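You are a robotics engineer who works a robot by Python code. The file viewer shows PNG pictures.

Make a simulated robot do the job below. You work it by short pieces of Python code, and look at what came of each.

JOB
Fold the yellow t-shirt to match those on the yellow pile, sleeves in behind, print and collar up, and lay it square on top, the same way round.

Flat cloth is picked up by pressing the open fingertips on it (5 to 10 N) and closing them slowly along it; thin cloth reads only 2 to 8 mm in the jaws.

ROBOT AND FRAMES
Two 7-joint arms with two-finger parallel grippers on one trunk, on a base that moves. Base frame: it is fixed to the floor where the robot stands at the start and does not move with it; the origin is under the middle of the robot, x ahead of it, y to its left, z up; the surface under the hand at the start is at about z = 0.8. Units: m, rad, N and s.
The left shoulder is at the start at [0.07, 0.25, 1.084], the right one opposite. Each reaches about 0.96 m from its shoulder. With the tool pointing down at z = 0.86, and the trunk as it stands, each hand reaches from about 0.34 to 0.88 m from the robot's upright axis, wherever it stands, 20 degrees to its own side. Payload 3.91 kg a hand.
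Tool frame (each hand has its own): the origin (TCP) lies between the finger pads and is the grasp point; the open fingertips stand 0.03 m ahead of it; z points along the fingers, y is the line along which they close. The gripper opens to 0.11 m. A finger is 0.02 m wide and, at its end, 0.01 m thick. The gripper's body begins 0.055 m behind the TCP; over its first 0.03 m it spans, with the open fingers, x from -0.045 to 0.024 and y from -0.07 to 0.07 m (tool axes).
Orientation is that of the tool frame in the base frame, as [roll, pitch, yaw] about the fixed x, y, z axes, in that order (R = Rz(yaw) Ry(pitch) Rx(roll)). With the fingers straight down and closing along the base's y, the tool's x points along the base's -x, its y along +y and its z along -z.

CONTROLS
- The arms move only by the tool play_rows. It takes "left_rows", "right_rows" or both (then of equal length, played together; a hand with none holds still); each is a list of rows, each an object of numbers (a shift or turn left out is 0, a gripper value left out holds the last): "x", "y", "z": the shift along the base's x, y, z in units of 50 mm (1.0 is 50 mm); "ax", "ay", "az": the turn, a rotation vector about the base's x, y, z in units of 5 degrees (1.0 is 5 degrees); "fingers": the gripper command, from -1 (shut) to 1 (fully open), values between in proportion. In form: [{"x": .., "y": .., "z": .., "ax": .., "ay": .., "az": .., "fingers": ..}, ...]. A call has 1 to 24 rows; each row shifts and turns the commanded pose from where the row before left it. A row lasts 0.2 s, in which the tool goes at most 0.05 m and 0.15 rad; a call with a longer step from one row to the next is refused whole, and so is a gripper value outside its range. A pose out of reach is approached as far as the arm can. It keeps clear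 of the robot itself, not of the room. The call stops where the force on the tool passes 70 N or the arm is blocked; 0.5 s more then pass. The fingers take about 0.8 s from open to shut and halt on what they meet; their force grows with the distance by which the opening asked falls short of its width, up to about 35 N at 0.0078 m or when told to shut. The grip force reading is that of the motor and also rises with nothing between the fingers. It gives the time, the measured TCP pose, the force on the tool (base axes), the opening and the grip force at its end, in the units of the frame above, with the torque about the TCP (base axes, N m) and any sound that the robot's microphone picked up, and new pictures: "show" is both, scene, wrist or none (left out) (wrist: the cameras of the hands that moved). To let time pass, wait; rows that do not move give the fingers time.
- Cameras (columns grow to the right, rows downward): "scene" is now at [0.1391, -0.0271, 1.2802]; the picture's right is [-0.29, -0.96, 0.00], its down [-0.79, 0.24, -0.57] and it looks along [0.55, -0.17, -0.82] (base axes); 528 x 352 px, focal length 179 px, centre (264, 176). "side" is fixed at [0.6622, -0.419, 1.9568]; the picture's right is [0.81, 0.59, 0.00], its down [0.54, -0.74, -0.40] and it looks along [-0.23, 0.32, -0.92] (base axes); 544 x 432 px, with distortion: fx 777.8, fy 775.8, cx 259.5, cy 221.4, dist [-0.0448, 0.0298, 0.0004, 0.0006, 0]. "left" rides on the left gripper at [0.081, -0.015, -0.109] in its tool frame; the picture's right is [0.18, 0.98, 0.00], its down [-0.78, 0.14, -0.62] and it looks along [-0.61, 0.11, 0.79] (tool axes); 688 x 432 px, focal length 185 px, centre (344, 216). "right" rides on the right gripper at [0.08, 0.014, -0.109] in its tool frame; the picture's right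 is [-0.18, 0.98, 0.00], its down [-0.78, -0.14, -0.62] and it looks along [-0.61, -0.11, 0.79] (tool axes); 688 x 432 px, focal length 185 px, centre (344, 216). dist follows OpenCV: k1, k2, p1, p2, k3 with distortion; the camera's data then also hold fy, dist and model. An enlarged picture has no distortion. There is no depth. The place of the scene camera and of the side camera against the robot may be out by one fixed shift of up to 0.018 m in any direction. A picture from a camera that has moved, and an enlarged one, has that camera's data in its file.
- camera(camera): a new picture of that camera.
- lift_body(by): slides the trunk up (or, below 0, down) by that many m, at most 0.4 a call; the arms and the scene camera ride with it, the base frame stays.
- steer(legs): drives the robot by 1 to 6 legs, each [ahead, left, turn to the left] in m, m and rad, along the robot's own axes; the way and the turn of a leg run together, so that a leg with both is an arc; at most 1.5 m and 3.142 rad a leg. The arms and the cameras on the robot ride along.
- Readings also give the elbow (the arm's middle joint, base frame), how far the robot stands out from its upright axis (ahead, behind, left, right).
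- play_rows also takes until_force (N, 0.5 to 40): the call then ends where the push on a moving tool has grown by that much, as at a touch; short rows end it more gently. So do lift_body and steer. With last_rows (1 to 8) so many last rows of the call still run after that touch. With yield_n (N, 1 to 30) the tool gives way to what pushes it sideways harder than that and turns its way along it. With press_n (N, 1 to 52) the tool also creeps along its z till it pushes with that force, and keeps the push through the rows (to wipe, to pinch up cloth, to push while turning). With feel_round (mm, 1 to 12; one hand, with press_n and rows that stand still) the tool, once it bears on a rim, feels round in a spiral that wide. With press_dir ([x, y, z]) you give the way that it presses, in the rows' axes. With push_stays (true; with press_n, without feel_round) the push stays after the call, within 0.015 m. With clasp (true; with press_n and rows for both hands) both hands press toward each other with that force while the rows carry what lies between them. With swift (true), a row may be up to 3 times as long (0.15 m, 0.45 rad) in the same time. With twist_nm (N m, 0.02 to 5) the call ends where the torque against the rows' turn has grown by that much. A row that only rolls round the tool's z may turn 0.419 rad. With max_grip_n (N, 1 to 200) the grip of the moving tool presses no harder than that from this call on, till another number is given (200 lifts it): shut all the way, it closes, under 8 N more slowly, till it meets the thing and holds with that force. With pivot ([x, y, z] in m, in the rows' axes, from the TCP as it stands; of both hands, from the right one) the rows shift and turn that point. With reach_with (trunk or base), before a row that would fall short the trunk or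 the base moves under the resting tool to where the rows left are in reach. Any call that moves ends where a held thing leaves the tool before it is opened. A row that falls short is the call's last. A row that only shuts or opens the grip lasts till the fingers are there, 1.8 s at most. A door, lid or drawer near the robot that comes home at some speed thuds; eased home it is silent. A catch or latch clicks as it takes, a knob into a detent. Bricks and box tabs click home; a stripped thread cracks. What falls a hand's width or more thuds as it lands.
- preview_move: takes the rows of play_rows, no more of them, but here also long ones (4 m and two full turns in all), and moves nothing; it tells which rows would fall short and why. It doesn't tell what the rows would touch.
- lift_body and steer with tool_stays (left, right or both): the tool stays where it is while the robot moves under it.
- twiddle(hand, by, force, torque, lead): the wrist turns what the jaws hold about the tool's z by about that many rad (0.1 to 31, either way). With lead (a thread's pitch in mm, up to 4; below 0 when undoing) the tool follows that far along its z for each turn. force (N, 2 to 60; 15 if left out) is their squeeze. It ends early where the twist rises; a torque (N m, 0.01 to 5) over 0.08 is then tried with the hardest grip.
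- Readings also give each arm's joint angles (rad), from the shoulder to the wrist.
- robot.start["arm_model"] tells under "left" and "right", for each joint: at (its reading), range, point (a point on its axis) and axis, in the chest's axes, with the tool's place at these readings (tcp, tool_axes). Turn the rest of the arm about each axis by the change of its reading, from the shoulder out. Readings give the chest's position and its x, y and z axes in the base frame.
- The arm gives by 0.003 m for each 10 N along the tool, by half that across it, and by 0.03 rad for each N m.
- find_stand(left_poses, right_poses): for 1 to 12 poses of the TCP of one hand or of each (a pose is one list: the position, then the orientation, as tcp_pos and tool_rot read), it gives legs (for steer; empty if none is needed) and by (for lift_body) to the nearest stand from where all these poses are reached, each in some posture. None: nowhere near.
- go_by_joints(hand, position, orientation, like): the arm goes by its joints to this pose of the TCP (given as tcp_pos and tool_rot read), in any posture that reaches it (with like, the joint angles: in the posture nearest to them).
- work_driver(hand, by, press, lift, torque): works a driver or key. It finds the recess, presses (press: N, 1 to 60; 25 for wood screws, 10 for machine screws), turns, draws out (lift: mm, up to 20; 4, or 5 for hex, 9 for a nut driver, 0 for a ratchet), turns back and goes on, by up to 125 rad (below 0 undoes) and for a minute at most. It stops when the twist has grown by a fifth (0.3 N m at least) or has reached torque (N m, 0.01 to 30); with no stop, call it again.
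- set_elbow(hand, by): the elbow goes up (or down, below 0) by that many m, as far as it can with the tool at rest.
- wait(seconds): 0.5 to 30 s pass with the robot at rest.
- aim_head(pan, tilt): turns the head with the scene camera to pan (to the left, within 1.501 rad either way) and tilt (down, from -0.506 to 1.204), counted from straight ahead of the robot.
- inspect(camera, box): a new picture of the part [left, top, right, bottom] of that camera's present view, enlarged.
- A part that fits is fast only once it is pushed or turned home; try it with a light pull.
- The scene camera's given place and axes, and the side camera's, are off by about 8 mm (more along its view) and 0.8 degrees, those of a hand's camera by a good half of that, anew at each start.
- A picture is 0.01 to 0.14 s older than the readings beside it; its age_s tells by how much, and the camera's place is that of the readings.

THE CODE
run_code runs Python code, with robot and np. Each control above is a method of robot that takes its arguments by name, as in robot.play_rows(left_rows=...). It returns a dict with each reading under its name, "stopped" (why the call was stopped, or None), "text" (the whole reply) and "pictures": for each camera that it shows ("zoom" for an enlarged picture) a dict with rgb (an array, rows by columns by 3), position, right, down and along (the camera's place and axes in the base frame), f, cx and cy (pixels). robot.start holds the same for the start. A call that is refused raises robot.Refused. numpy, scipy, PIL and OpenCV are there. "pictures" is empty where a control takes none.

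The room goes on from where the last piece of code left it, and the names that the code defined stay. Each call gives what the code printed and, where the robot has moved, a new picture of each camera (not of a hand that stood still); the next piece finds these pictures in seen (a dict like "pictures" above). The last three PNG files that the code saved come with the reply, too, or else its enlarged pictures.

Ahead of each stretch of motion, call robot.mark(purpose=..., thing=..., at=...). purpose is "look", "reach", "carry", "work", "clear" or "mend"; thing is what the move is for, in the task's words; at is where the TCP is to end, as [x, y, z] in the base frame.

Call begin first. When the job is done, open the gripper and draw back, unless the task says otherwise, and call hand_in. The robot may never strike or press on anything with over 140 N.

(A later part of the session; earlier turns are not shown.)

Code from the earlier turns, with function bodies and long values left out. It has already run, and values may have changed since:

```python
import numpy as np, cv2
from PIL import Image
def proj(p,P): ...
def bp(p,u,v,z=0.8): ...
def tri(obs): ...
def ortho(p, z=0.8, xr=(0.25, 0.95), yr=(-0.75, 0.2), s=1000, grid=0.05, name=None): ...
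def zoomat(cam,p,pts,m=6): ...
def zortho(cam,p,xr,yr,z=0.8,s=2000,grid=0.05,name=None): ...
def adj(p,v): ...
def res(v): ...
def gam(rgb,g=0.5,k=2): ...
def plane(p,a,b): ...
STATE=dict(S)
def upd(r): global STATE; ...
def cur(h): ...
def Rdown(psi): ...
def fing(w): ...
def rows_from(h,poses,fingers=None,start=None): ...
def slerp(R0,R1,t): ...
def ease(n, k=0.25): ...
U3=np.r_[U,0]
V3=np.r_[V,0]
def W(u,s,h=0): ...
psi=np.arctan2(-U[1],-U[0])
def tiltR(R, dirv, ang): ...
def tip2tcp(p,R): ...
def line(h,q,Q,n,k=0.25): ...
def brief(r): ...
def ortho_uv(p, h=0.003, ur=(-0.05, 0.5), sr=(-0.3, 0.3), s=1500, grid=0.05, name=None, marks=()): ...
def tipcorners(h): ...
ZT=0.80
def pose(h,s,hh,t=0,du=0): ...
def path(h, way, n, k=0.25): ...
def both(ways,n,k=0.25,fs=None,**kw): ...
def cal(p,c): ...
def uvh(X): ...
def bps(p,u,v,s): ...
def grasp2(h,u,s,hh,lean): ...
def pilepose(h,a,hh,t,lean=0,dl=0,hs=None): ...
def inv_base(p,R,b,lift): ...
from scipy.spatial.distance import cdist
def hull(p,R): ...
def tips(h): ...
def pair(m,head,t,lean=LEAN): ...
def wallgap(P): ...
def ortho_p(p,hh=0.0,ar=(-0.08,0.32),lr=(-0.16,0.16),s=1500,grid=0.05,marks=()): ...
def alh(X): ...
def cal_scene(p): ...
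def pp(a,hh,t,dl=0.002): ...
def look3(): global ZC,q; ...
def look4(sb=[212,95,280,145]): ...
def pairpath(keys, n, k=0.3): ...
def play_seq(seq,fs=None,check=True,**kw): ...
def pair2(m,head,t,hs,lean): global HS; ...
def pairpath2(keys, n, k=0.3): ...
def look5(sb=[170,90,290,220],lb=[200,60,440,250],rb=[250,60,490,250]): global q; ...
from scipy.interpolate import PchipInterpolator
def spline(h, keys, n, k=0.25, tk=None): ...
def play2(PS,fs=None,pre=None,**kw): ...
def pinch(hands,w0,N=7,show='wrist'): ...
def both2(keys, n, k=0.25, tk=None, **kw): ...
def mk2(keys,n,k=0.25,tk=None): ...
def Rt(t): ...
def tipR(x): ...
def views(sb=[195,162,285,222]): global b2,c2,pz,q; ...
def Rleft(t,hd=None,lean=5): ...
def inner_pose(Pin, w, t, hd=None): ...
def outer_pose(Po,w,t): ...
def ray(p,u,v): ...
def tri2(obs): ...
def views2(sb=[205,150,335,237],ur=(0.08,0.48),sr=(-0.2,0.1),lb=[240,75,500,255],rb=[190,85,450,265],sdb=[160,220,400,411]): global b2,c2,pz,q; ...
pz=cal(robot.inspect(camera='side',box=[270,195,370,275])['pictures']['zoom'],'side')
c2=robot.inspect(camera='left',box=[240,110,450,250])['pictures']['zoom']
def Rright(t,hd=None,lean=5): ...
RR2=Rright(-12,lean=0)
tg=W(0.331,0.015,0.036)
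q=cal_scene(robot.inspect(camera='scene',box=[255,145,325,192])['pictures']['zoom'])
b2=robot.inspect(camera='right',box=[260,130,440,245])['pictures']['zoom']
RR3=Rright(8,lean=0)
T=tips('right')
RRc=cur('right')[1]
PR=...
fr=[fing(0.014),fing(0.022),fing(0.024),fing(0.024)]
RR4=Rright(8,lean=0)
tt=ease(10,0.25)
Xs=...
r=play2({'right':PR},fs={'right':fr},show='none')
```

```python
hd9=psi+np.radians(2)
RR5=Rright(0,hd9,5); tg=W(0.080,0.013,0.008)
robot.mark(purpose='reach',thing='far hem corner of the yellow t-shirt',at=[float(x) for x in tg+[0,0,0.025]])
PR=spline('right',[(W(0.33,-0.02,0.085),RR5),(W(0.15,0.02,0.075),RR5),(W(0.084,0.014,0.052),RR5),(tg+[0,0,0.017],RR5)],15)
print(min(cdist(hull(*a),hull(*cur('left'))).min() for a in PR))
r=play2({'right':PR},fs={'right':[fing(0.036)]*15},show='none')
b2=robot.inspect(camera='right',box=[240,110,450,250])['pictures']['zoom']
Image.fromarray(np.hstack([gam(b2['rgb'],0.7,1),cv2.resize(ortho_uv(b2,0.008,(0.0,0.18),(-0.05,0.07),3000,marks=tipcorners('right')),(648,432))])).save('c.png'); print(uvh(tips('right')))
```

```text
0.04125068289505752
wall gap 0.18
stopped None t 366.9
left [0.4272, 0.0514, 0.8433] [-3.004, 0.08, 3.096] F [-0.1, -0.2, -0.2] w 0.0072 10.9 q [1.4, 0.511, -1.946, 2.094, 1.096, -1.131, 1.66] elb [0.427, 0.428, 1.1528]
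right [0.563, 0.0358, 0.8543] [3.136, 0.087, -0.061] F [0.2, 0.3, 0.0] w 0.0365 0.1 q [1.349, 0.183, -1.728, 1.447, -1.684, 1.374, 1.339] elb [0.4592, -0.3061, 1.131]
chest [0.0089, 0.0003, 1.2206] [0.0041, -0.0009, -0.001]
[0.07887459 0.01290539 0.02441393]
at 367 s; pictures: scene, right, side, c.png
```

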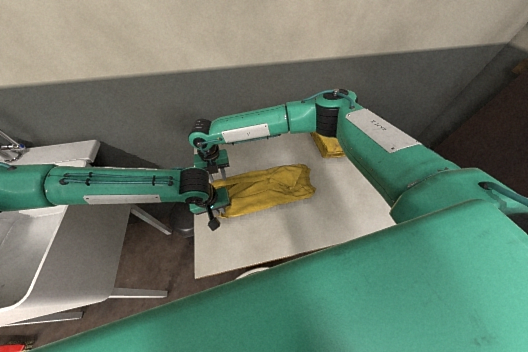

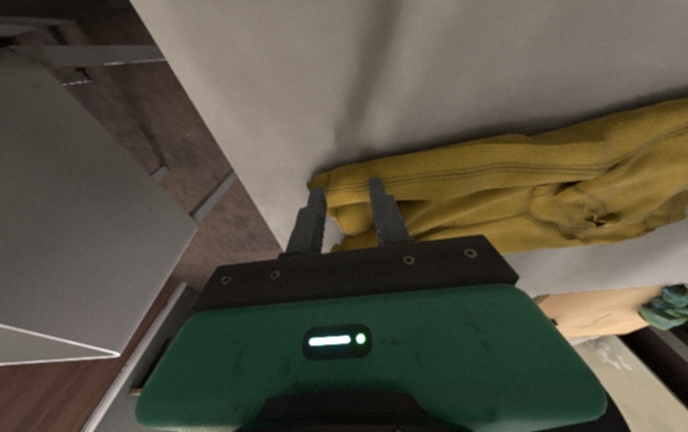

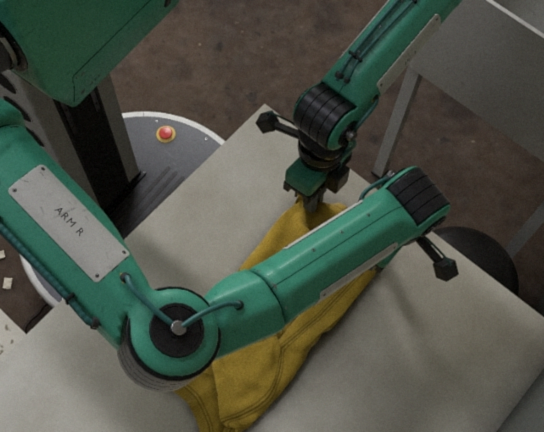

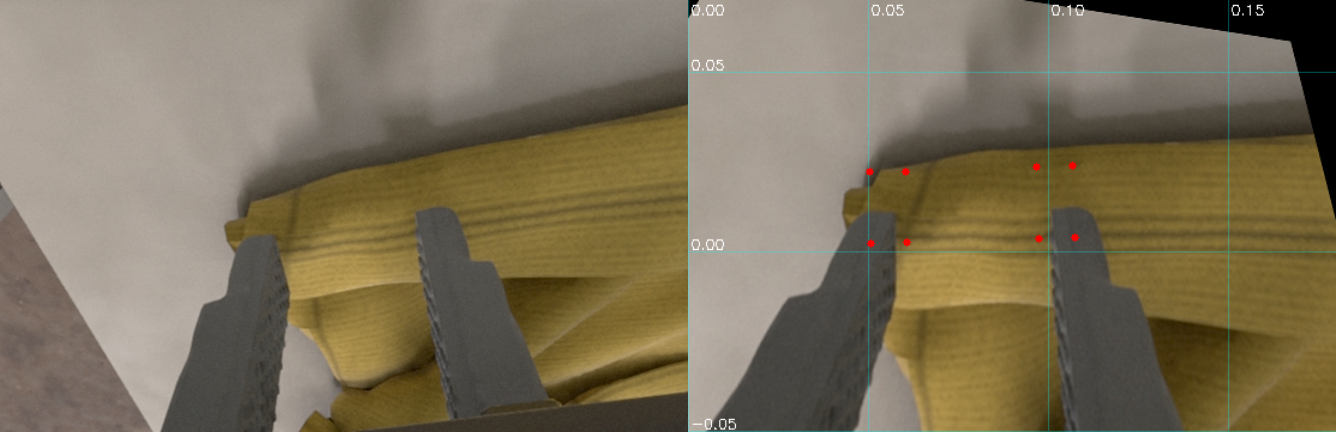

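```python
tg=W(0.083,0.011,0.008)
r=play2({'right':spline('right',[(tg,RR5)],3)},show='none')
r=pinch(['right'],0.036,N=7,show='none')
TLn,TRn=tips('left'),tips('right'); print(uvh(TLn),uvh(TRn))
hs9=0.0645
robot.mark(purpose='work',thing='yellow t-shirt: fold the hem half over the collar half',at=[float(x) for x in W(0.37,-0.047,0.05)])
keys=[(W(0.088,-0.0535,0.045),hd9,-4,hs9,4),(W(0.12,-0.053,0.097),hd9,-3,hs9,4),(W(0.175,-0.051,0.135),hd9,0,hs9,4),(W(0.235,-0.049,0.146),hd9,6,hs9,4),(W(0.285,-0.048,0.128),hd9,12,hs9,4)]
KP=[pair2(*k) for k in keys]
tk=[0,0.13,0.37,0.61,0.81,1]
PS={h:spline(h,[tipR(k[h]) for k in KP],19,tk=tk) for h in ('left','right')}
r=play2(PS,show='none')
if r: views2(sb=[205,140,335,227],ur=(0.1,0.5),sdb=[150,220,410,427],lb=[190,70,500,265],rb=[190,70,500,265])
```

```text
wall gap 0.188
stopped None t 367.8
left [0.4271, 0.0513, 0.8434] [-3.004, 0.08, 3.096] F [-0.2, -0.3, -0.1] w 0.0072 10.5 q [1.4, 0.511, -1.946, 2.094, 1.096, -1.131, 1.66] elb [0.427, 0.428, 1.1528]
right [0.5604, 0.0305, 0.8391] [-3.138, 0.087, -0.051] F [0.0, 0.3, 0.3] w 0.0365 0.0 q [1.328, 0.195, -1.74, 1.449, -1.703, 1.347, 1.326] elb [0.456, -0.311, 1.123]
chest [0.0088, 0.0001, 1.2206] [0.0041, -0.0009, -0.001]
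pressed [([0.5601, 0.0305, 0.834], [-0.1, 0.0, 7.0])]
stopped None t 375.8
left [0.4269, 0.0513, 0.8435] [-3.004, 0.08, 3.096] F [-0.1, -0.2, -0.1] w 0.007 10.1 q [1.4, 0.511, -1.946, 2.094, 1.098, -1.129, 1.66] elb [0.427, 0.428, 1.1528]
right [0.5605, 0.0303, 0.8339] [3.142, 0.089, -0.05] F [0.2, -0.5, 6.7] w 0.0049 5.4 q [1.321, 0.192, -1.744, 1.436, -1.705, 1.346, 1.321] elb [0.455, -0.3091, 1.1199]
chest [0.0081, 0.0004, 1.2207] [0.0041, -0.0009, -0.001]
[ 0.07942955 -0.11888109  0.01387857] [0.08442812 0.01084562 0.00401874]
min gap 0.042
wall gap 0.185
stopped None t 380.8
left [0.4148, -0.1679, 0.9572] [2.937, 0.072, 3.074] F [0.1, 0.4, -0.2] w 0.007 9.5 q [1.604, -0.195, -1.794, 1.621, 1.555, -1.553, 1.761] elb [0.4629, 0.1511, 1.229]
right [0.5468, -0.1731, 0.9544] [-2.929, 0.068, -0.043] F [0.5, 0.8, 0.1] w 0.003 35.1 q [1.426, 0.805, -1.592, 1.874, -1.552, 1.319, 1.098] elb [0.3599, -0.526, 1.1777]
chest [0.0086, -0.0022, 1.2205] [0.0041, -0.0009, -0.001]
at 381 s; pictures: scene, right, left, side, a.png, b.png, c.png
```

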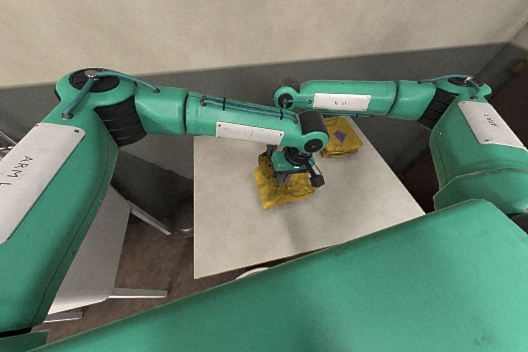

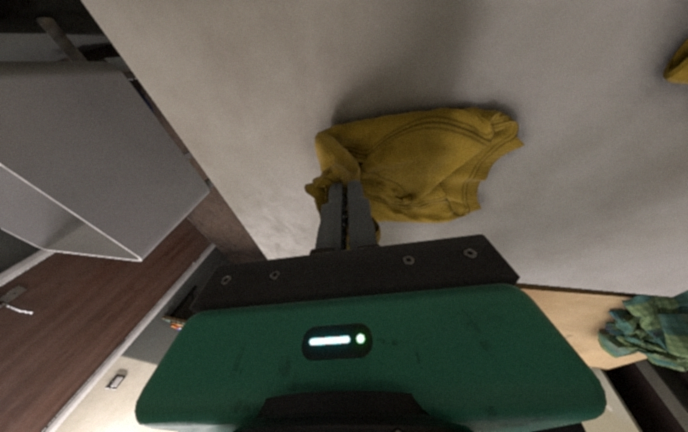

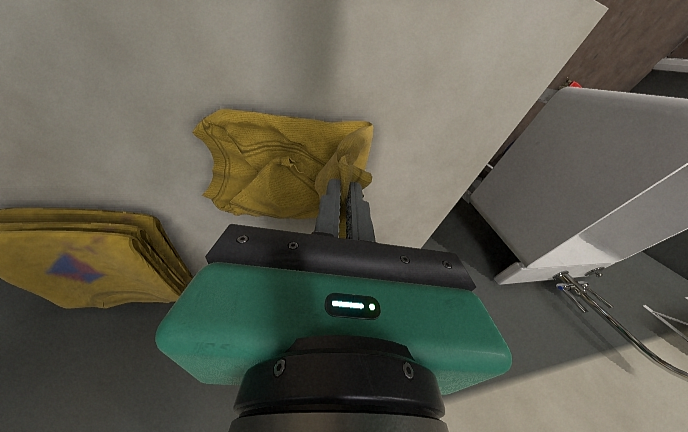

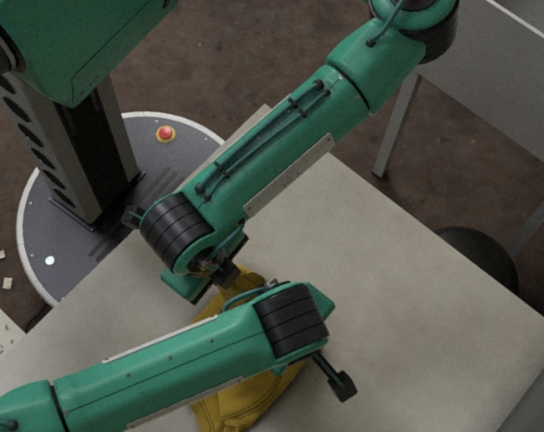

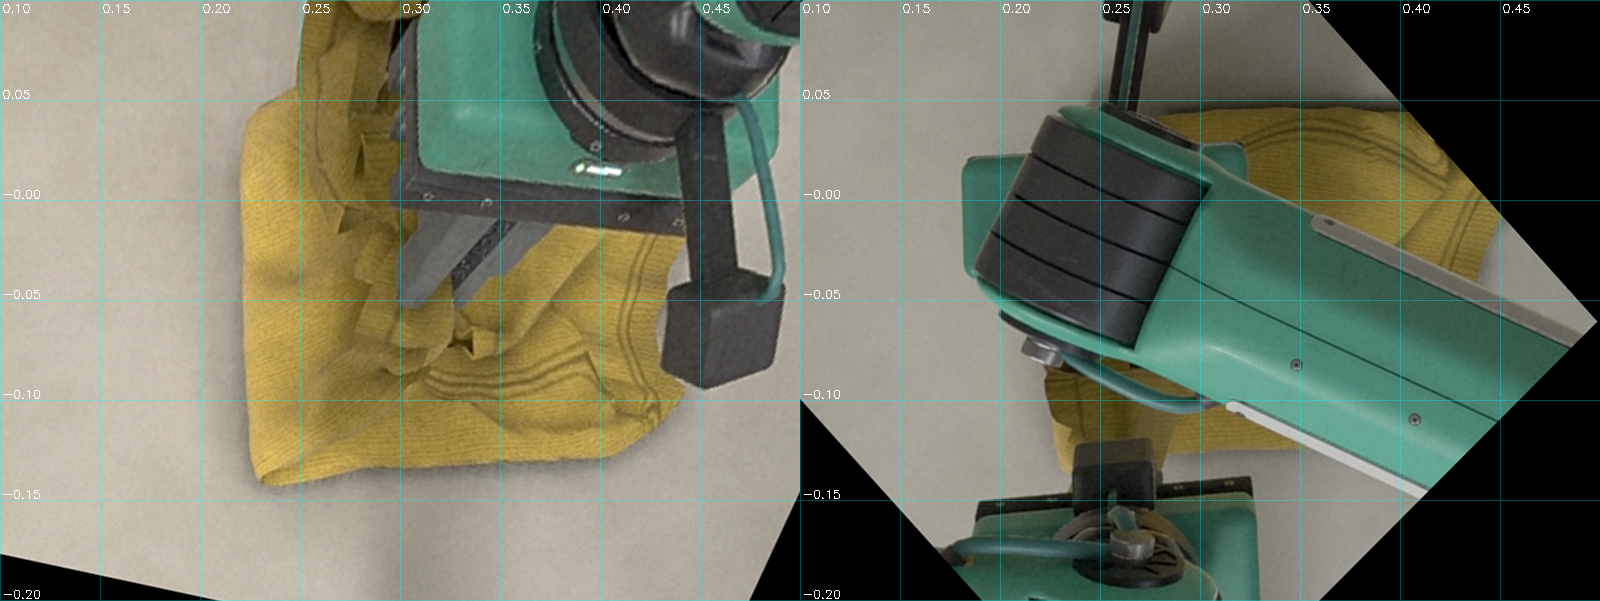

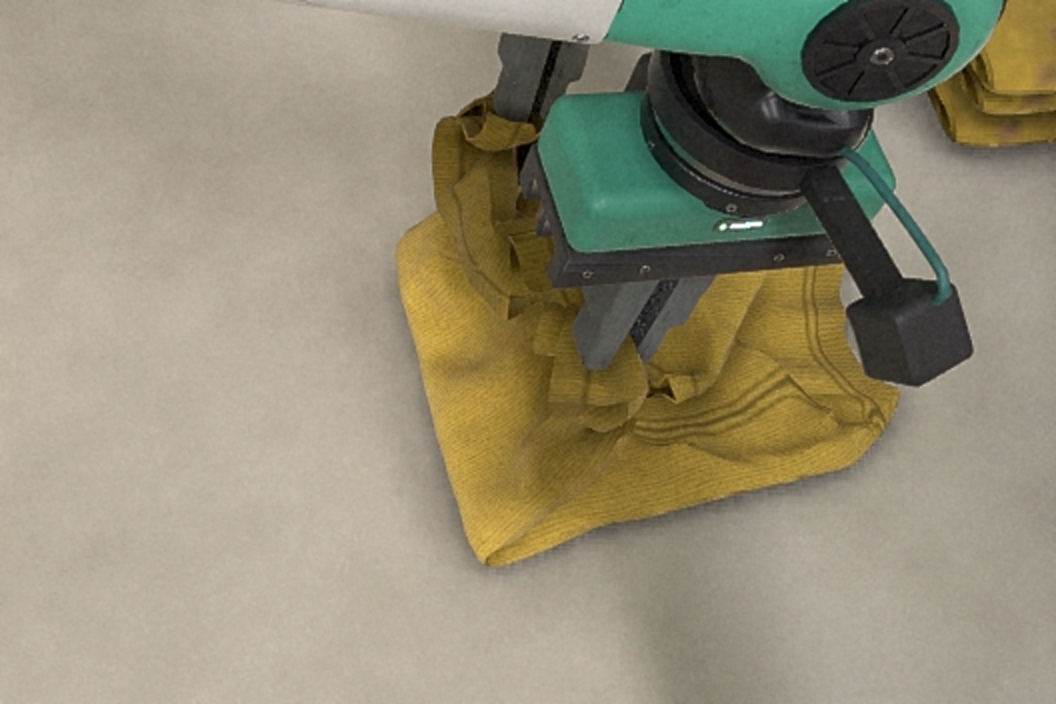

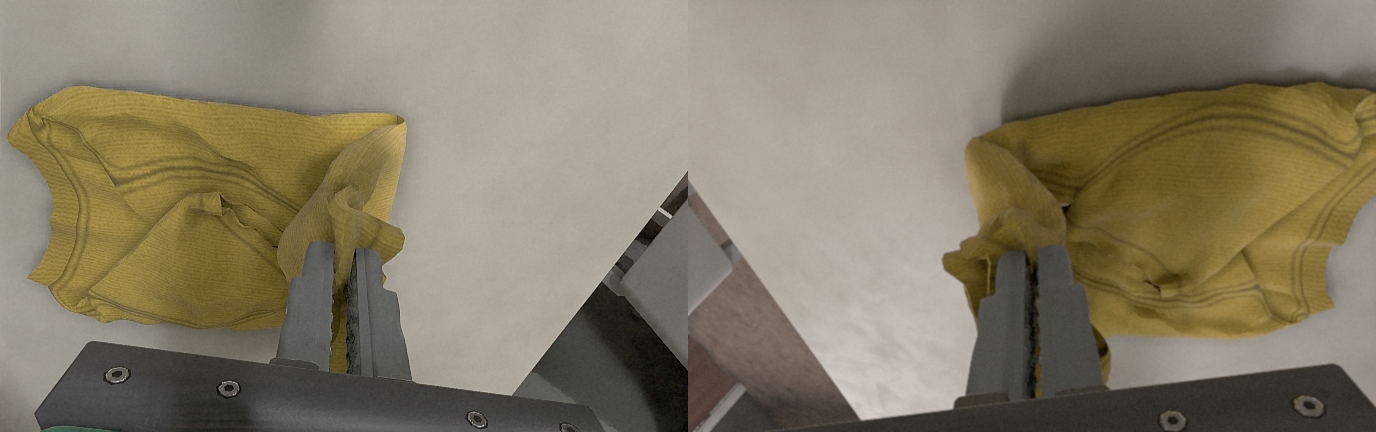

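```python
cz=robot.inspect(camera='left',box=[180,95,330,235])['pictures']['zoom']; bz=robot.inspect(camera='right',box=[385,95,535,235])['pictures']['zoom']
A=ortho_uv(cz,-0.003,(0.32,0.48),(-0.15,0.06),3400,grid=0.02); B=ortho_uv(bz,0.008,(0.32,0.48),(-0.15,0.06),3400,grid=0.02)
C=ortho_uv(q,0.008,(0.32,0.48),(-0.15,0.06),3400,grid=0.02); D=ortho_uv(pz,0.008,(0.32,0.48),(-0.15,0.06),3400,grid=0.02)
Image.fromarray(np.hstack([A,B,C,D])).save('a.png')
print(STATE['left_torque'],STATE['right_torque'],STATE['left_wrist_force'],STATE['right_wrist_force'])
```

```text
[-0.09, 0.02, 0.01] [-0.12, 0.07, 0.01] [0.1, 0.4, -0.2] [0.5, 0.8, 0.1]
at 381 s; pictures: none, as the robot has not moved
```

View /a.png

```text
The path /a.png does not exist. Please provide a valid path.
```

```python
import os
im=np.hstack([A,B,C,D]); print(im.shape, os.getcwd())
Image.fromarray(np.hstack([A,B])).save('a.png'); Image.fromarray(np.hstack([C,D])).save('b.png')
```

```text
(714, 2176, 3) /workdir/runs/start0
at 381 s; pictures: a.png, b.png
```

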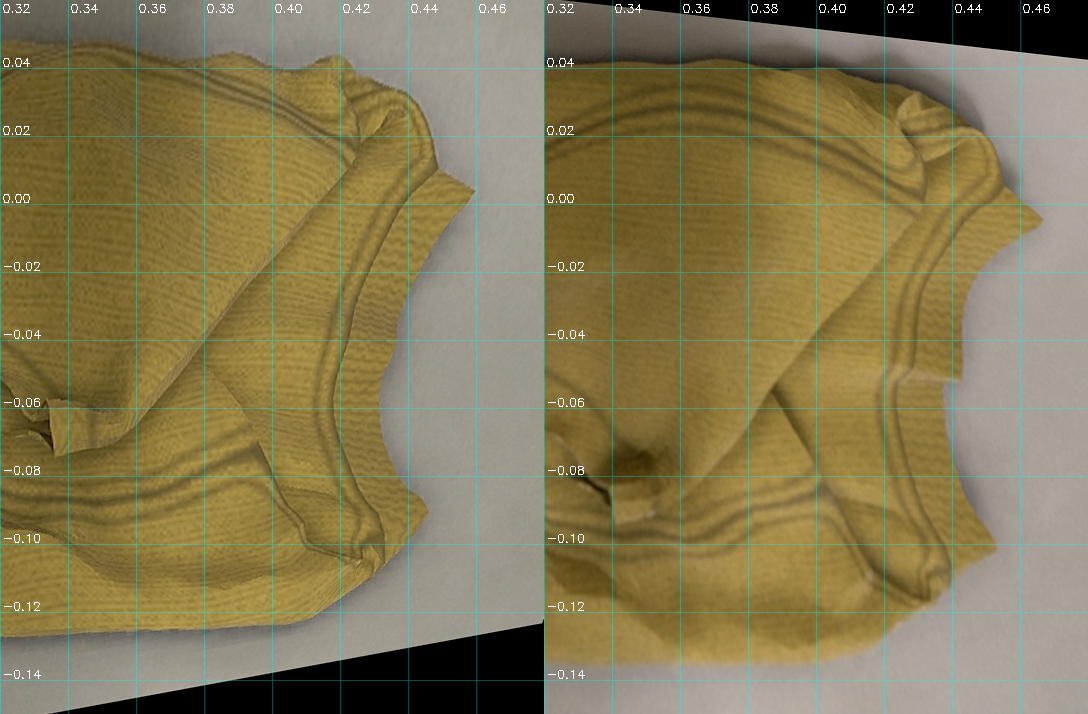

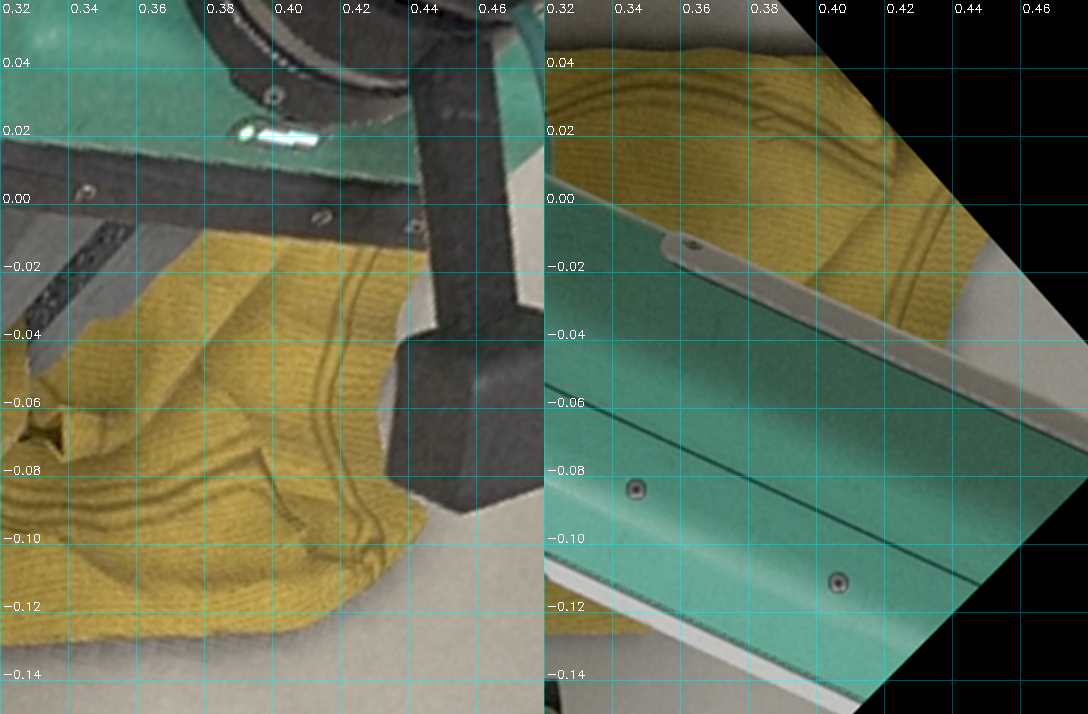

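```python
def Rh(h,t,hd=psi,lean=4): return pair2(np.zeros(3),hd,t,0.06,lean)[h][1]
cU=np.array([np.cos(psi),np.sin(psi),0])
def Hpose(h,PH,w,t,hd=psi,lean=4):
    # pose from the pad edge of the hem-side (-u) fingertip
    R=Rh(h,t,hd,lean); y=R[:,1]*np.sign(R[:,1]@cU)
    return tip2tcp(PH-y*w/2,R),R
PHL=W(0.367,-0.105,0.013); PHR=W(0.379,0.018,0.013)
for tmax in (10,14,18,22):
    S={h:[Hpose(h,P+[0,0,0.05],0.005,10),Hpose(h,P,0.005,5),Hpose(h,P,0.046,min(tmax,10)),Hpose(h,P,0.025,tmax),Hpose(h,P,0.01,tmax),Hpose(h,P+[0,0,0.05]-0.02*U3,0.01,tmax/2)] for h,P in (('left',PHL),('right',PHR))}
    print(tmax,robot.preview_move(**{h+'_rows':rows_from(h,S[h]) for h in S})['text'][:300], min(cdist(hull(*a),hull(*b)).min() for a,b in zip(S['left'],S['right'])))
```

```text
10 left hand would fall short: row 3 (row 3: the arm would meet the robot's body; short by 0.006 m and 0.017 rad; another posture of the arm reaches the last pose; with reach_with the robot looks for a place from which the rows are in reach) 0.03650148012727118
14 left hand would fall short: row 3, 4, 5 (row 3: the arm would meet the robot's body; short by 0.006 m and 0.017 rad; another posture of the arm reaches the last pose; with reach_with the robot looks for a place from which the rows are in reach) 0.036501480127271294
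18 left hand would fall short: row 3, 4, 5 (row 3: the arm would meet the robot's body; short by 0.006 m and 0.017 rad; another posture of the arm reaches the last pose; with reach_with the robot looks for a place from which the rows are in reach) 0.036501480127271294
22 left hand would fall short: row 3, 4, 5, 6 (row 3: the arm would meet the robot's body; short by 0.006 m and 0.017 rad; another posture of the arm reaches the last pose; with reach_with the robot looks for a place from which the rows are in reach) 0.036501480127271294
at 381 s; pictures: scene, side
```

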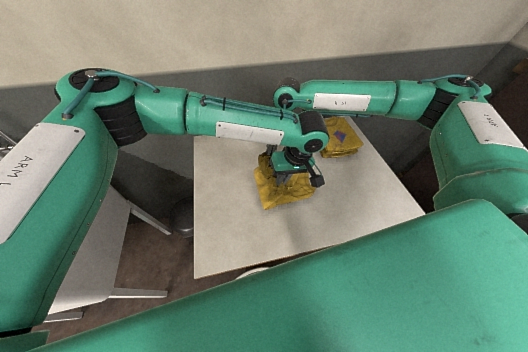

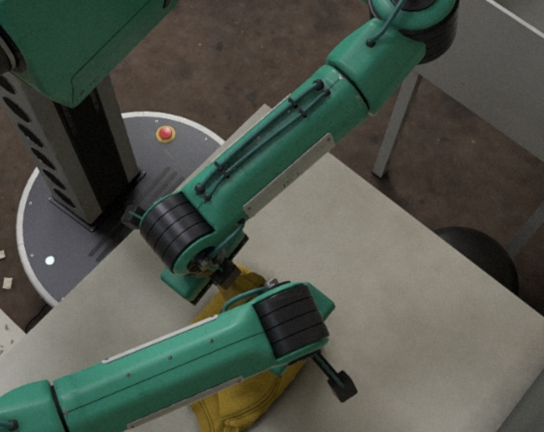

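```python
robot.mark(purpose='work',thing='yellow t-shirt: turn the base toward the pile while the hem is held up',at=[float(x) for x in (cur('left')[0]+cur('right')[0])/2])
r=upd(robot.steer(legs=[[0.07,-0.015,float(np.radians(-30))]],tool_stays='both')); brief(r); print(r['text'][:300])
for h in ('left','right'): print(uvh(tips(h)))
for tmax in (14,22):
    S={h:[Hpose(h,P+[0,0,0.05],0.005,10),Hpose(h,P,0.005,5),Hpose(h,P,0.046,min(tmax,10)),Hpose(h,P,0.025,tmax),Hpose(h,P,0.01,tmax),Hpose(h,P+[0,0,0.05]-0.02*U3,0.01,tmax/2)] for h,P in (('left',PHL),('right',PHR))}
    print(tmax,robot.preview_move(**{h+'_rows':rows_from(h,S[h]) for h in S})['text'][:300])
cz=robot.inspect(camera='left',box=[180,95,400,235])['pictures']['zoom']; bz=robot.inspect(camera='right',box=[300,95,535,235])['pictures']['zoom']
A=ortho_uv(cz,-0.003,(0.2,0.48),(-0.15,0.06),2800,grid=0.02); B=ortho_uv(bz,0.008,(0.2,0.48),(-0.15,0.06),2800,grid=0.02)
Image.fromarray(np.hstack([A,B])).save('a.png')
```

```text
stopped None t 385.7
left [0.4167, -0.1668, 0.9567] [2.937, 0.07, 3.07] F [0.3, 0.1, -0.5] w 0.007 9.6 q [1.628, 0.347, -1.859, 2.199, 1.539, -1.522, 2.311] elb [0.644, 0.057, 1.2381]
right [0.5474, -0.172, 0.9545] [-2.93, 0.075, -0.047] F [0.6, 0.3, 0.0] w 0.003 34.9 q [1.426, 0.112, -1.609, 1.607, -1.545, 1.382, 1.009] elb [0.3311, -0.5051, 1.163]
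chest [0.0725, -0.0344, 1.2207] [0.0698, -0.0349, -0.526]
t: 385.7
left_tcp_pos: [0.4167, -0.1668, 0.9567]
left_tool_rot: [2.937, 0.07, 3.07]
left_wrist_force: [0.3, 0.1, -0.5]
left_torque: [-0.04, 0.06, 0.03]
left_gripper_width: 0.007
left_finger_force: 9.6
left_joint angles: [1.628, 0.347, -1.859, 2.199, 1.539, -1.522, 2.311]
left_elbow: [0.644, 0.057, 1
[ 0.28742663 -0.11005395  0.12739762]
[0.28079221 0.016176   0.12525152]
14 every row is in reach
22 every row is in reach
at 386 s; pictures: scene, side, a.png
```

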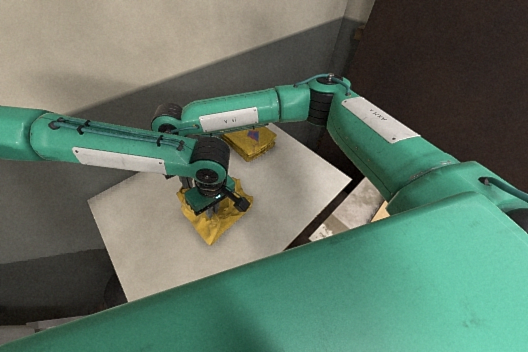

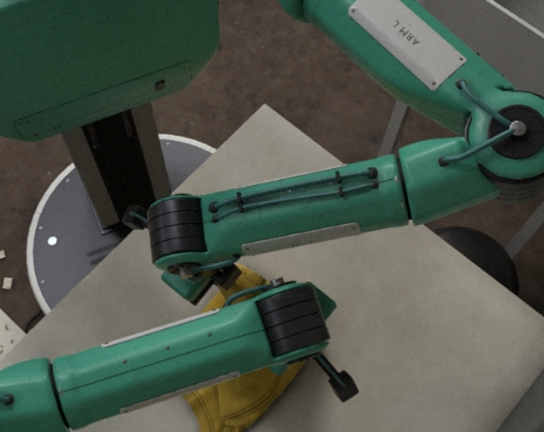

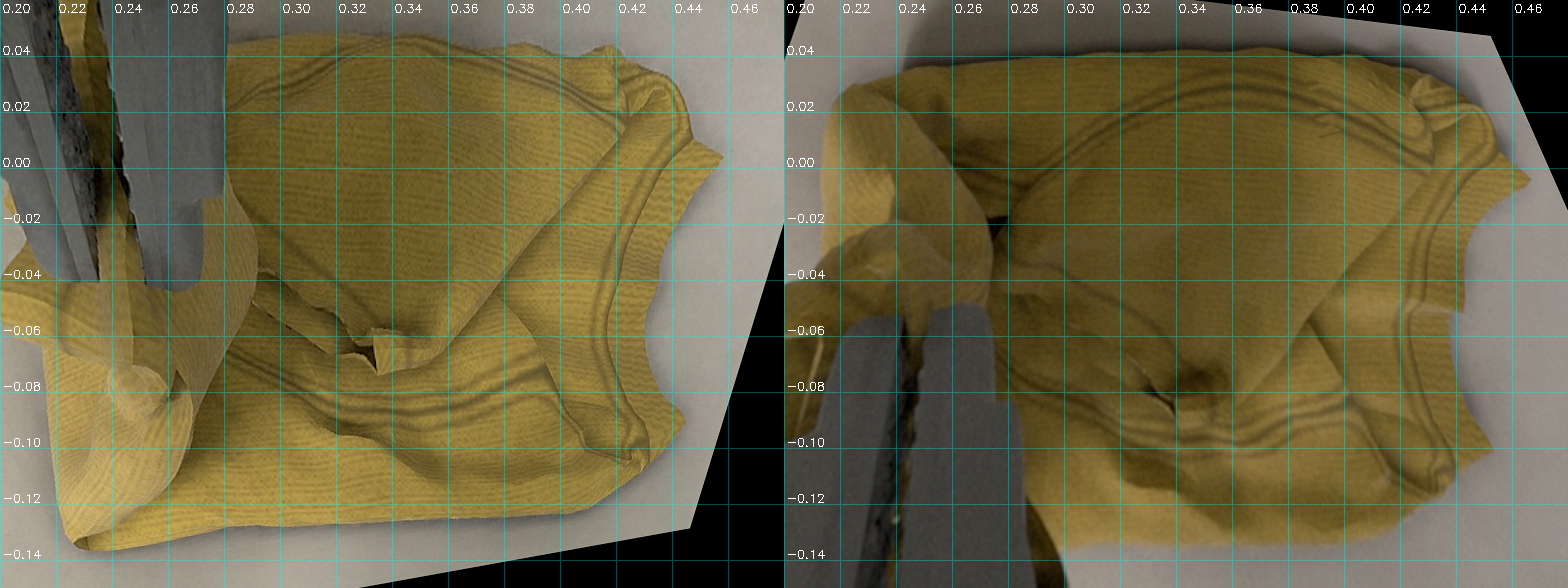

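```python
PHL=W(0.364,-0.105,0.019); PHR=W(0.380,0.018,0.019)
robot.mark(purpose='work',thing='yellow t-shirt: fold the hem half over the collar half',at=[float(x) for x in W(0.375,-0.044,0.048)])
wL,wR=STATE['left_gripper_width'],STATE['right_gripper_width']
PS={}
for h,P,w in (('left',PHL,wL),('right',PHR,wR)):
    T=tips(h); e=tipR(Hpose(h,P,w,5))
    def mid(f,hh,t): 
        X=T+(e[0]-T)*f; X[2]=ZT+hh; return (X,Rh(h,t))
    PS[h]=spline(h,[mid(0.55,0.088,14),mid(0.95,0.042,9),e],11)
r=play2(PS,show='none')
def views3(sb=[165,165,285,255],ur=(0.18,0.5),lb=[190,80,500,275],rb=[190,80,500,275]):
    global q,c2,b2
    q=cal_scene(robot.inspect(camera='scene',box=sb)['pictures']['zoom']); Image.fromarray(gam(q['rgb'],0.8,2)).save('b.png')
    c2=robot.inspect(camera='left',box=lb)['pictures']['zoom']; b2=robot.inspect(camera='right',box=rb)['pictures']['zoom']
    Image.fromarray(gam(np.hstack([c2['rgb'],b2['rgb']]),0.7,1)).save('c.png')
    for h in ('left','right'): print(h,np.round(uvh(tips(h)),4),STATE[h+'_wrist_force'],STATE[h+'_torque'],STATE[h+'_gripper_width'])
if r: views3()
```

```text
min gap 0.036
wall gap 0.185
stopped None t 389.4
left [0.4139, -0.2449, 0.8494] [3.054, 0.07, 3.046] F [0.2, 0.3, 0.6] w 0.007 10.2 q [1.445, 0.206, -1.955, 1.948, 1.29, -1.354, 2.25] elb [0.6239, 0.0059, 1.1652]
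right [0.5393, -0.2702, 0.8482] [-3.054, 0.068, -0.08] F [0.4, 1.0, 0.8] w 0.003 35.4 q [1.332, 0.239, -1.738, 1.564, -1.702, 1.323, 0.902] elb [0.2931, -0.541, 1.1249]
chest [0.0719, -0.0352, 1.2212] [0.0698, -0.0348, -0.526]
left [ 0.369  -0.1057  0.0196] [0.2, 0.3, 0.6] [-0.07, 0.06, 0.01] 0.007
right [0.3829 0.0173 0.0184] [0.4, 1.0, 0.8] [-0.02, 0.04, 0.0] 0.003
at 390 s; pictures: scene, right, left, side, b.png, c.png
```

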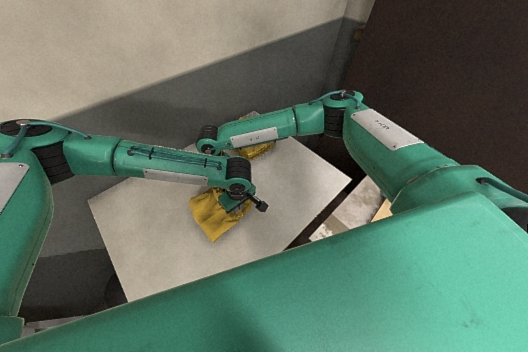

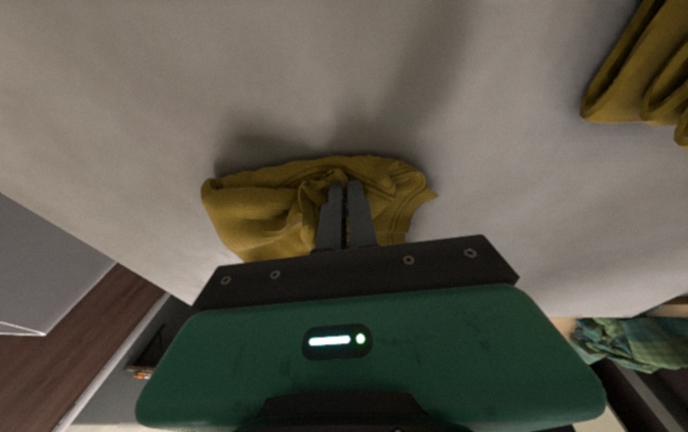

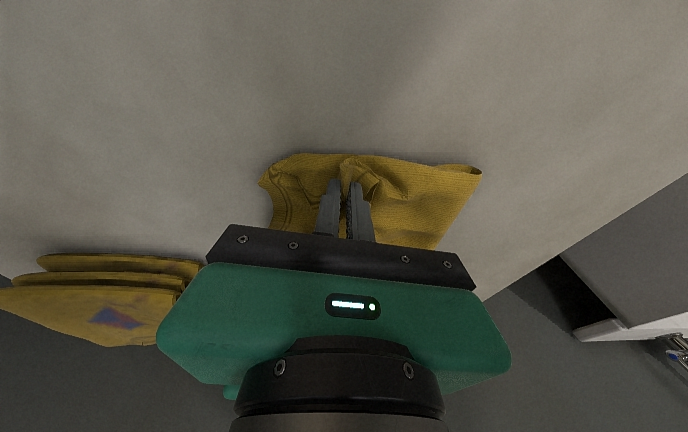

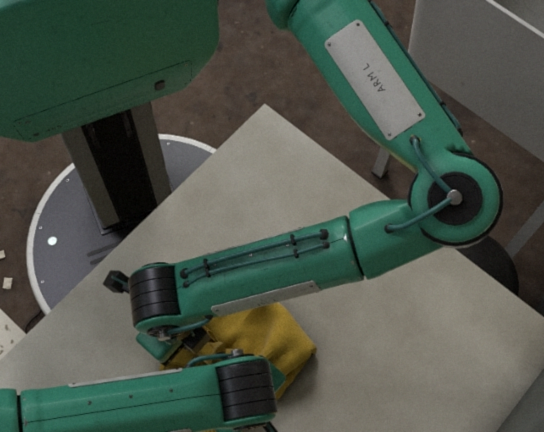

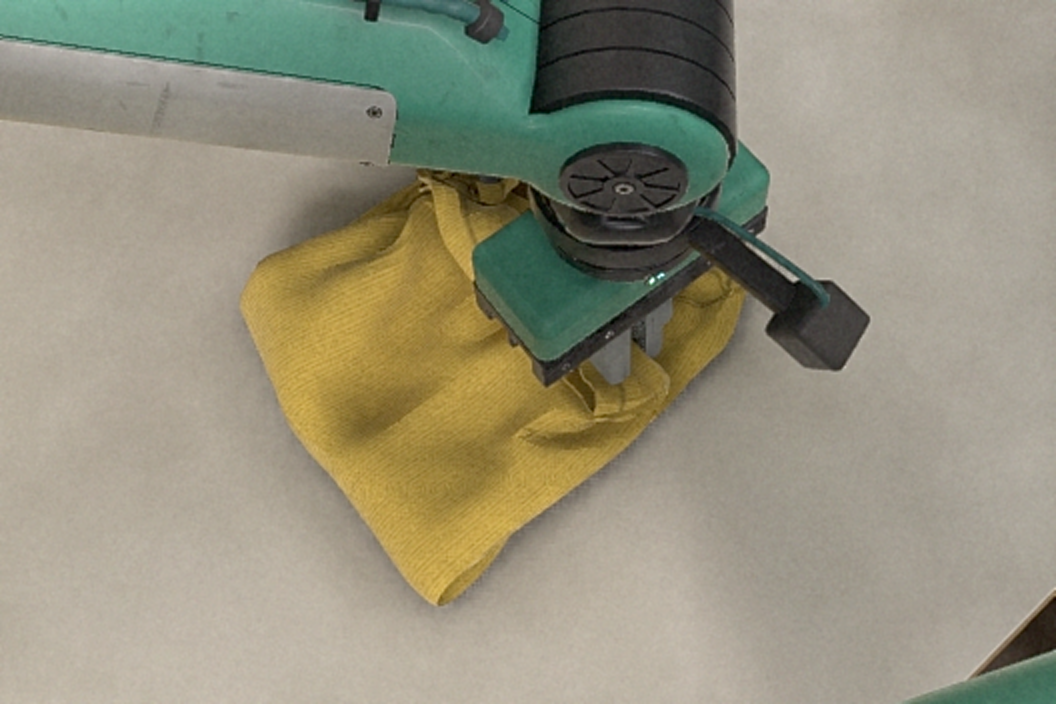

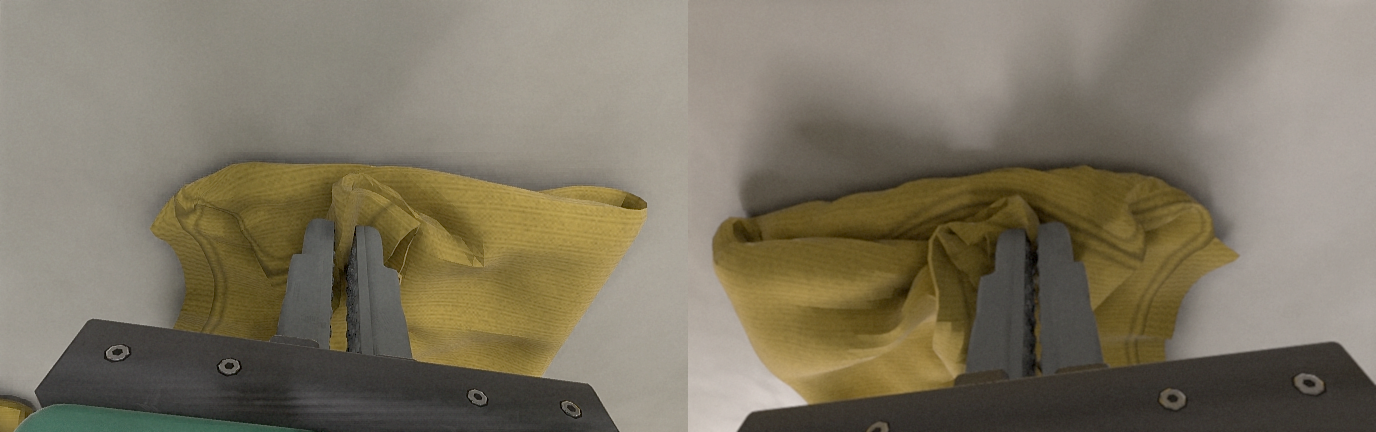

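```python
robot.mark(purpose='reach',thing='both shoulders of the folded yellow t-shirt, with the hem',at=[float(x) for x in W(0.395,-0.044,0.038)])
r=upd(robot.play_rows(left_rows=[{}]*3,right_rows=[{}]*3,press_n=5)); 
PH={}
for h in ('left','right'):
    p_,R_=cur(h); y_=R_[:,1]*np.sign(R_[:,1]@cU); PH[h]=tips(h)+y_*STATE[h+'_gripper_width']/2
    print(h,np.round(uvh(PH[h]),4),STATE[h+'_wrist_force'],STATE[h+'_torque'])
wE={'left':0.046,'right':0.048}
PS={};FS={}
for h in PH:
    ws=np.linspace(0.012,wE[h],6); ts=np.linspace(4,2,6)
    PS[h]=[Hpose(h,PH[h],w,t) for w,t in zip(ws,ts)]; PS[h].append(PS[h][-1]); FS[h]=[fing(w) for w in np.r_[0.010,ws]]
r=play2(PS,fs=FS,show='none')
if r:
    views3(lb=[240,110,450,250],rb=[240,110,450,250])
    for h in PH: print(h,[np.round(uvh(x),4) for x in tipcorners(h)])
```

```text
left [ 0.3648 -0.1057  0.0168] [-0.1, -0.5, 1.4] [-0.02, 0.03, 0.01]
right [0.3813 0.0168 0.0161] [0.6, 0.5, 1.0] [0.03, 0.04, 0.0]
min gap 0.035
wall gap 0.187
stopped None t 392.5
left [0.4124, -0.2621, 0.8448] [3.103, 0.066, 3.051] F [0.3, 0.2, 0.1] w 0.0462 0.0 q [1.428, 0.194, -1.943, 1.92, 1.257, -1.325, 2.246] elb [0.6209, 0.002, 1.158]
right [0.5372, -0.2909, 0.8449] [-3.107, 0.073, -0.094] F [0.4, 0.4, -0.1] w 0.0485 0.1 q [1.344, 0.257, -1.758, 1.562, -1.719, 1.346, 0.904] elb [0.2899, -0.5468, 1.13]
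chest [0.072, -0.0352, 1.2212] [0.0698, -0.0348, -0.526]
left [ 0.3877 -0.1057  0.0149] [0.3, 0.2, 0.1] [-0.03, 0.04, 0.01] 0.0462
right [0.4053 0.017  0.015 ] [0.4, 0.4, -0.1] [-0.02, 0.03, -0.01] 0.0485
left [array([ 0.4108, -0.0957,  0.0147]), array([ 0.4208, -0.0957,  0.0143]), array([ 0.3646, -0.0958,  0.0164]), array([ 0.3546, -0.0958,  0.0168]), array([ 0.4108, -0.1157,  0.0133]), array([ 0.4208, -0.1157,  0.013 ]), array([ 0.3646, -0.1158,  0.0151]), array([ 0.3546, -0.1158,  0.0155])]
right [array([0.381 , 0.0072, 0.0166]), array([0.371 , 0.0072, 0.0169]), array([0.4295, 0.0069, 0.0149]), array([0.4395, 0.0068, 0.0145]), array([0.3811, 0.0271, 0.0151]), array([0.3711, 0.0272, 0.0154]), array([0.4296, 0.0268, 0.0134]), array([0.4396, 0.0267, 0.0131])]
at 393 s; pictures: scene, right, left, side, b.png, c.png
```

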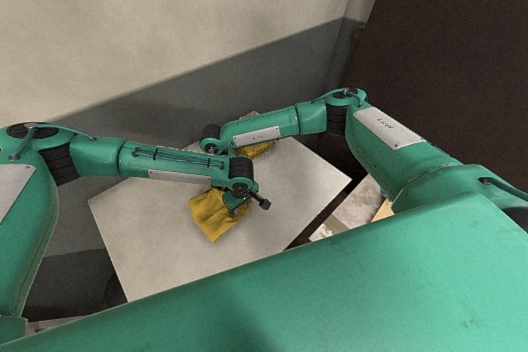

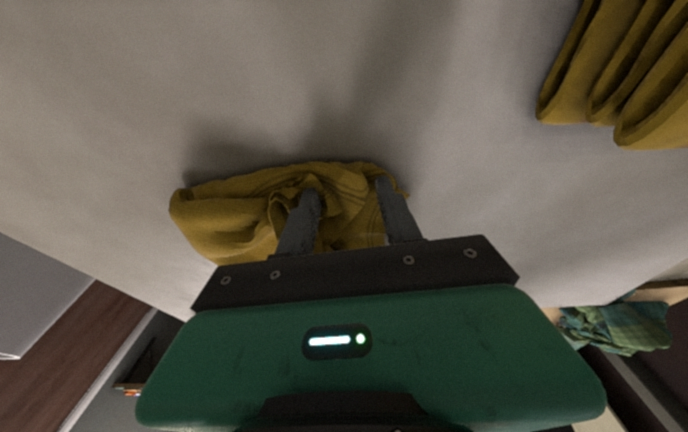

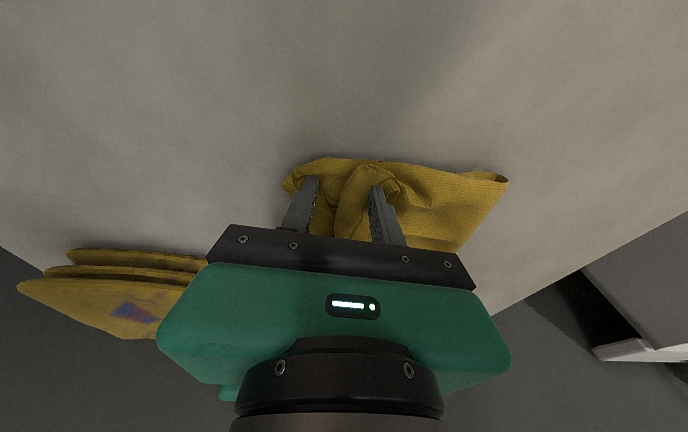

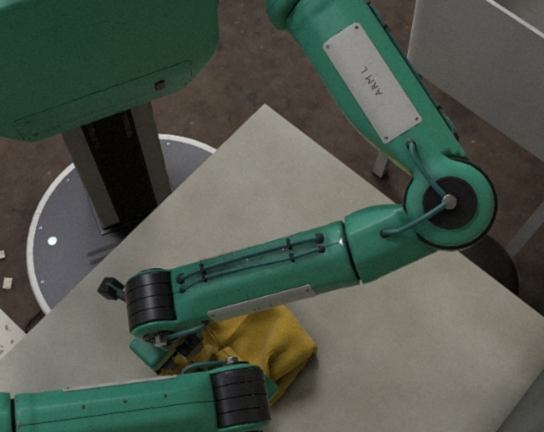

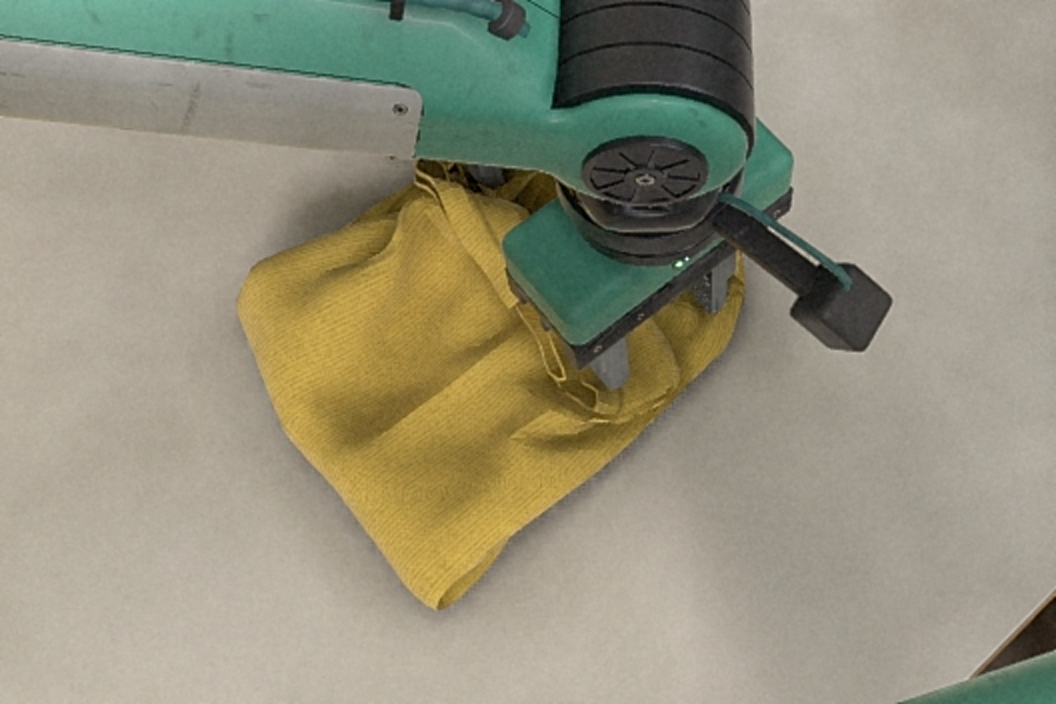

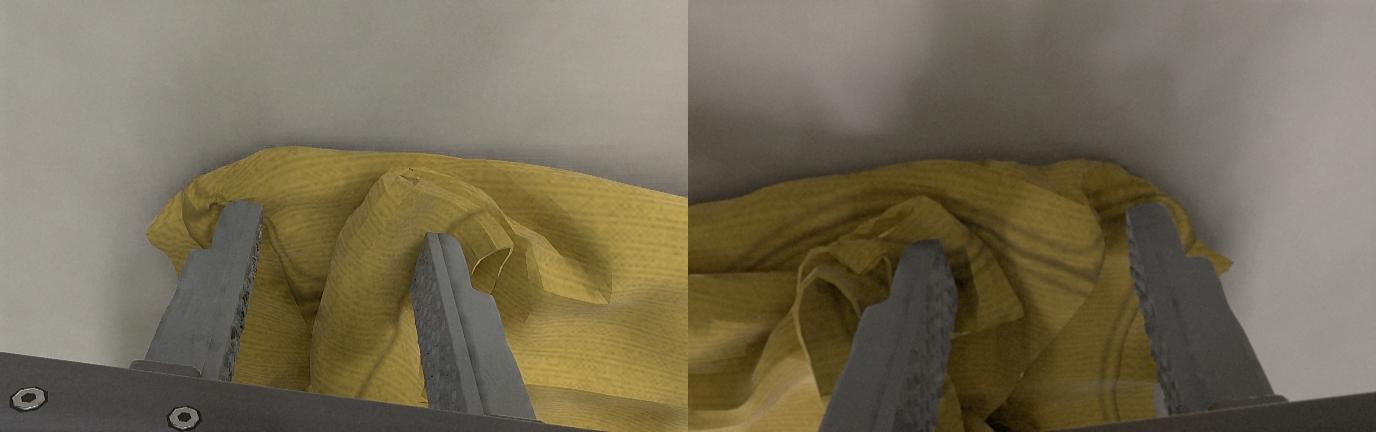

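```python
PH['right']=PH['right']-0.012*U3
wE={'left':0.046,'right':0.060}
PS={};FS={}
PS['right']=[Hpose('right',PH['right']+0.012*U3+[0,0,0.006],0.048,5),Hpose('right',PH['right']+0.006*U3+[0,0,0.008],0.054,6),Hpose('right',PH['right']+[0,0,0.007],0.060,7),Hpose('right',PH['right']+[0,0,0.001],0.060,7.5),Hpose('right',PH['right']+[0,0,-0.003],0.060,7.5)]
FS['right']=[None,fing(0.054),fing(0.060),None,None]
PS['left']=[Hpose('left',PH['left']+[0,0,d],0.046,t) for d,t in ((0,3.5),(-0.0005,5),(-0.001,6.5),(-0.002,8),(-0.004,9))]
r=play2(PS,fs=FS,show='none')
r=upd(robot.play_rows(left_rows=[{}]*6,right_rows=[{}]*6,press_n=8)); brief(r)
views3(lb=[240,110,450,250],rb=[240,110,450,250])
for h in PH: print(h,[np.round(uvh(x),4) for x in tipcorners(h)])
```

```text
min gap 0.036
wall gap 0.187
stopped None t 394.1
left [0.4119, -0.266, 0.8392] [2.985, 0.071, 3.042] F [0.2, 0.2, 1.2] w 0.0462 0.1 q [1.424, 0.131, -1.95, 1.834, 1.346, -1.403, 2.203] elb [0.611, -0.0211, 1.1562]
right [0.537, -0.2872, 0.8386] [-3.011, 0.065, -0.08] F [0.6, 0.0, 1.6] w 0.0602 0.1 q [1.307, 0.286, -1.726, 1.56, -1.693, 1.285, 0.845] elb [0.2781, -0.554, 1.1169]
chest [0.0718, -0.0351, 1.2213] [0.0698, -0.0348, -0.526]
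stopped None t 395.5
left [0.4117, -0.2659, 0.8364] [2.988, 0.072, 3.042] F [0.2, -0.3, 8.5] w 0.0462 0.1 q [1.417, 0.133, -1.951, 1.831, 1.339, -1.396, 2.201] elb [0.6111, -0.02, 1.1538]
right [0.5373, -0.2872, 0.8364] [-3.012, 0.063, -0.082] F [-0.6, -0.2, 8.7] w 0.0602 0.1 q [1.304, 0.283, -1.728, 1.553, -1.696, 1.283, 0.845] elb [0.2789, -0.5531, 1.116]
chest [0.0703, -0.0346, 1.2211] [0.0698, -0.0348, -0.526]
left [ 0.3881 -0.1059  0.0068] [0.2, -0.3, 8.5] [-0.12, 0.06, 0.04] 0.0462
right [0.3988 0.017  0.0067] [-0.6, -0.2, 8.7] [-0.12, 0.07, -0.02] 0.0602
left [array([ 0.4111, -0.0959,  0.004 ]), array([ 0.4209, -0.0959,  0.0025]), array([ 0.3654, -0.096 ,  0.0111]), array([ 0.3555, -0.096 ,  0.0126]), array([ 0.4109, -0.1158,  0.0026]), array([ 0.4208, -0.1158,  0.0011]), array([ 0.3652, -0.1159,  0.0096]), array([ 0.3553, -0.1159,  0.0112])]
right [array([0.369 , 0.0071, 0.0112]), array([0.3591, 0.0071, 0.0125]), array([0.4287, 0.007 , 0.0035]), array([0.4386, 0.007 , 0.0022]), array([0.3688, 0.027 , 0.01  ]), array([0.3589, 0.027 , 0.0113]), array([0.4285, 0.027 , 0.0022]), array([0.4385, 0.027 , 0.0009])]
at 396 s; pictures: scene, right, left, side, b.png, c.png
```

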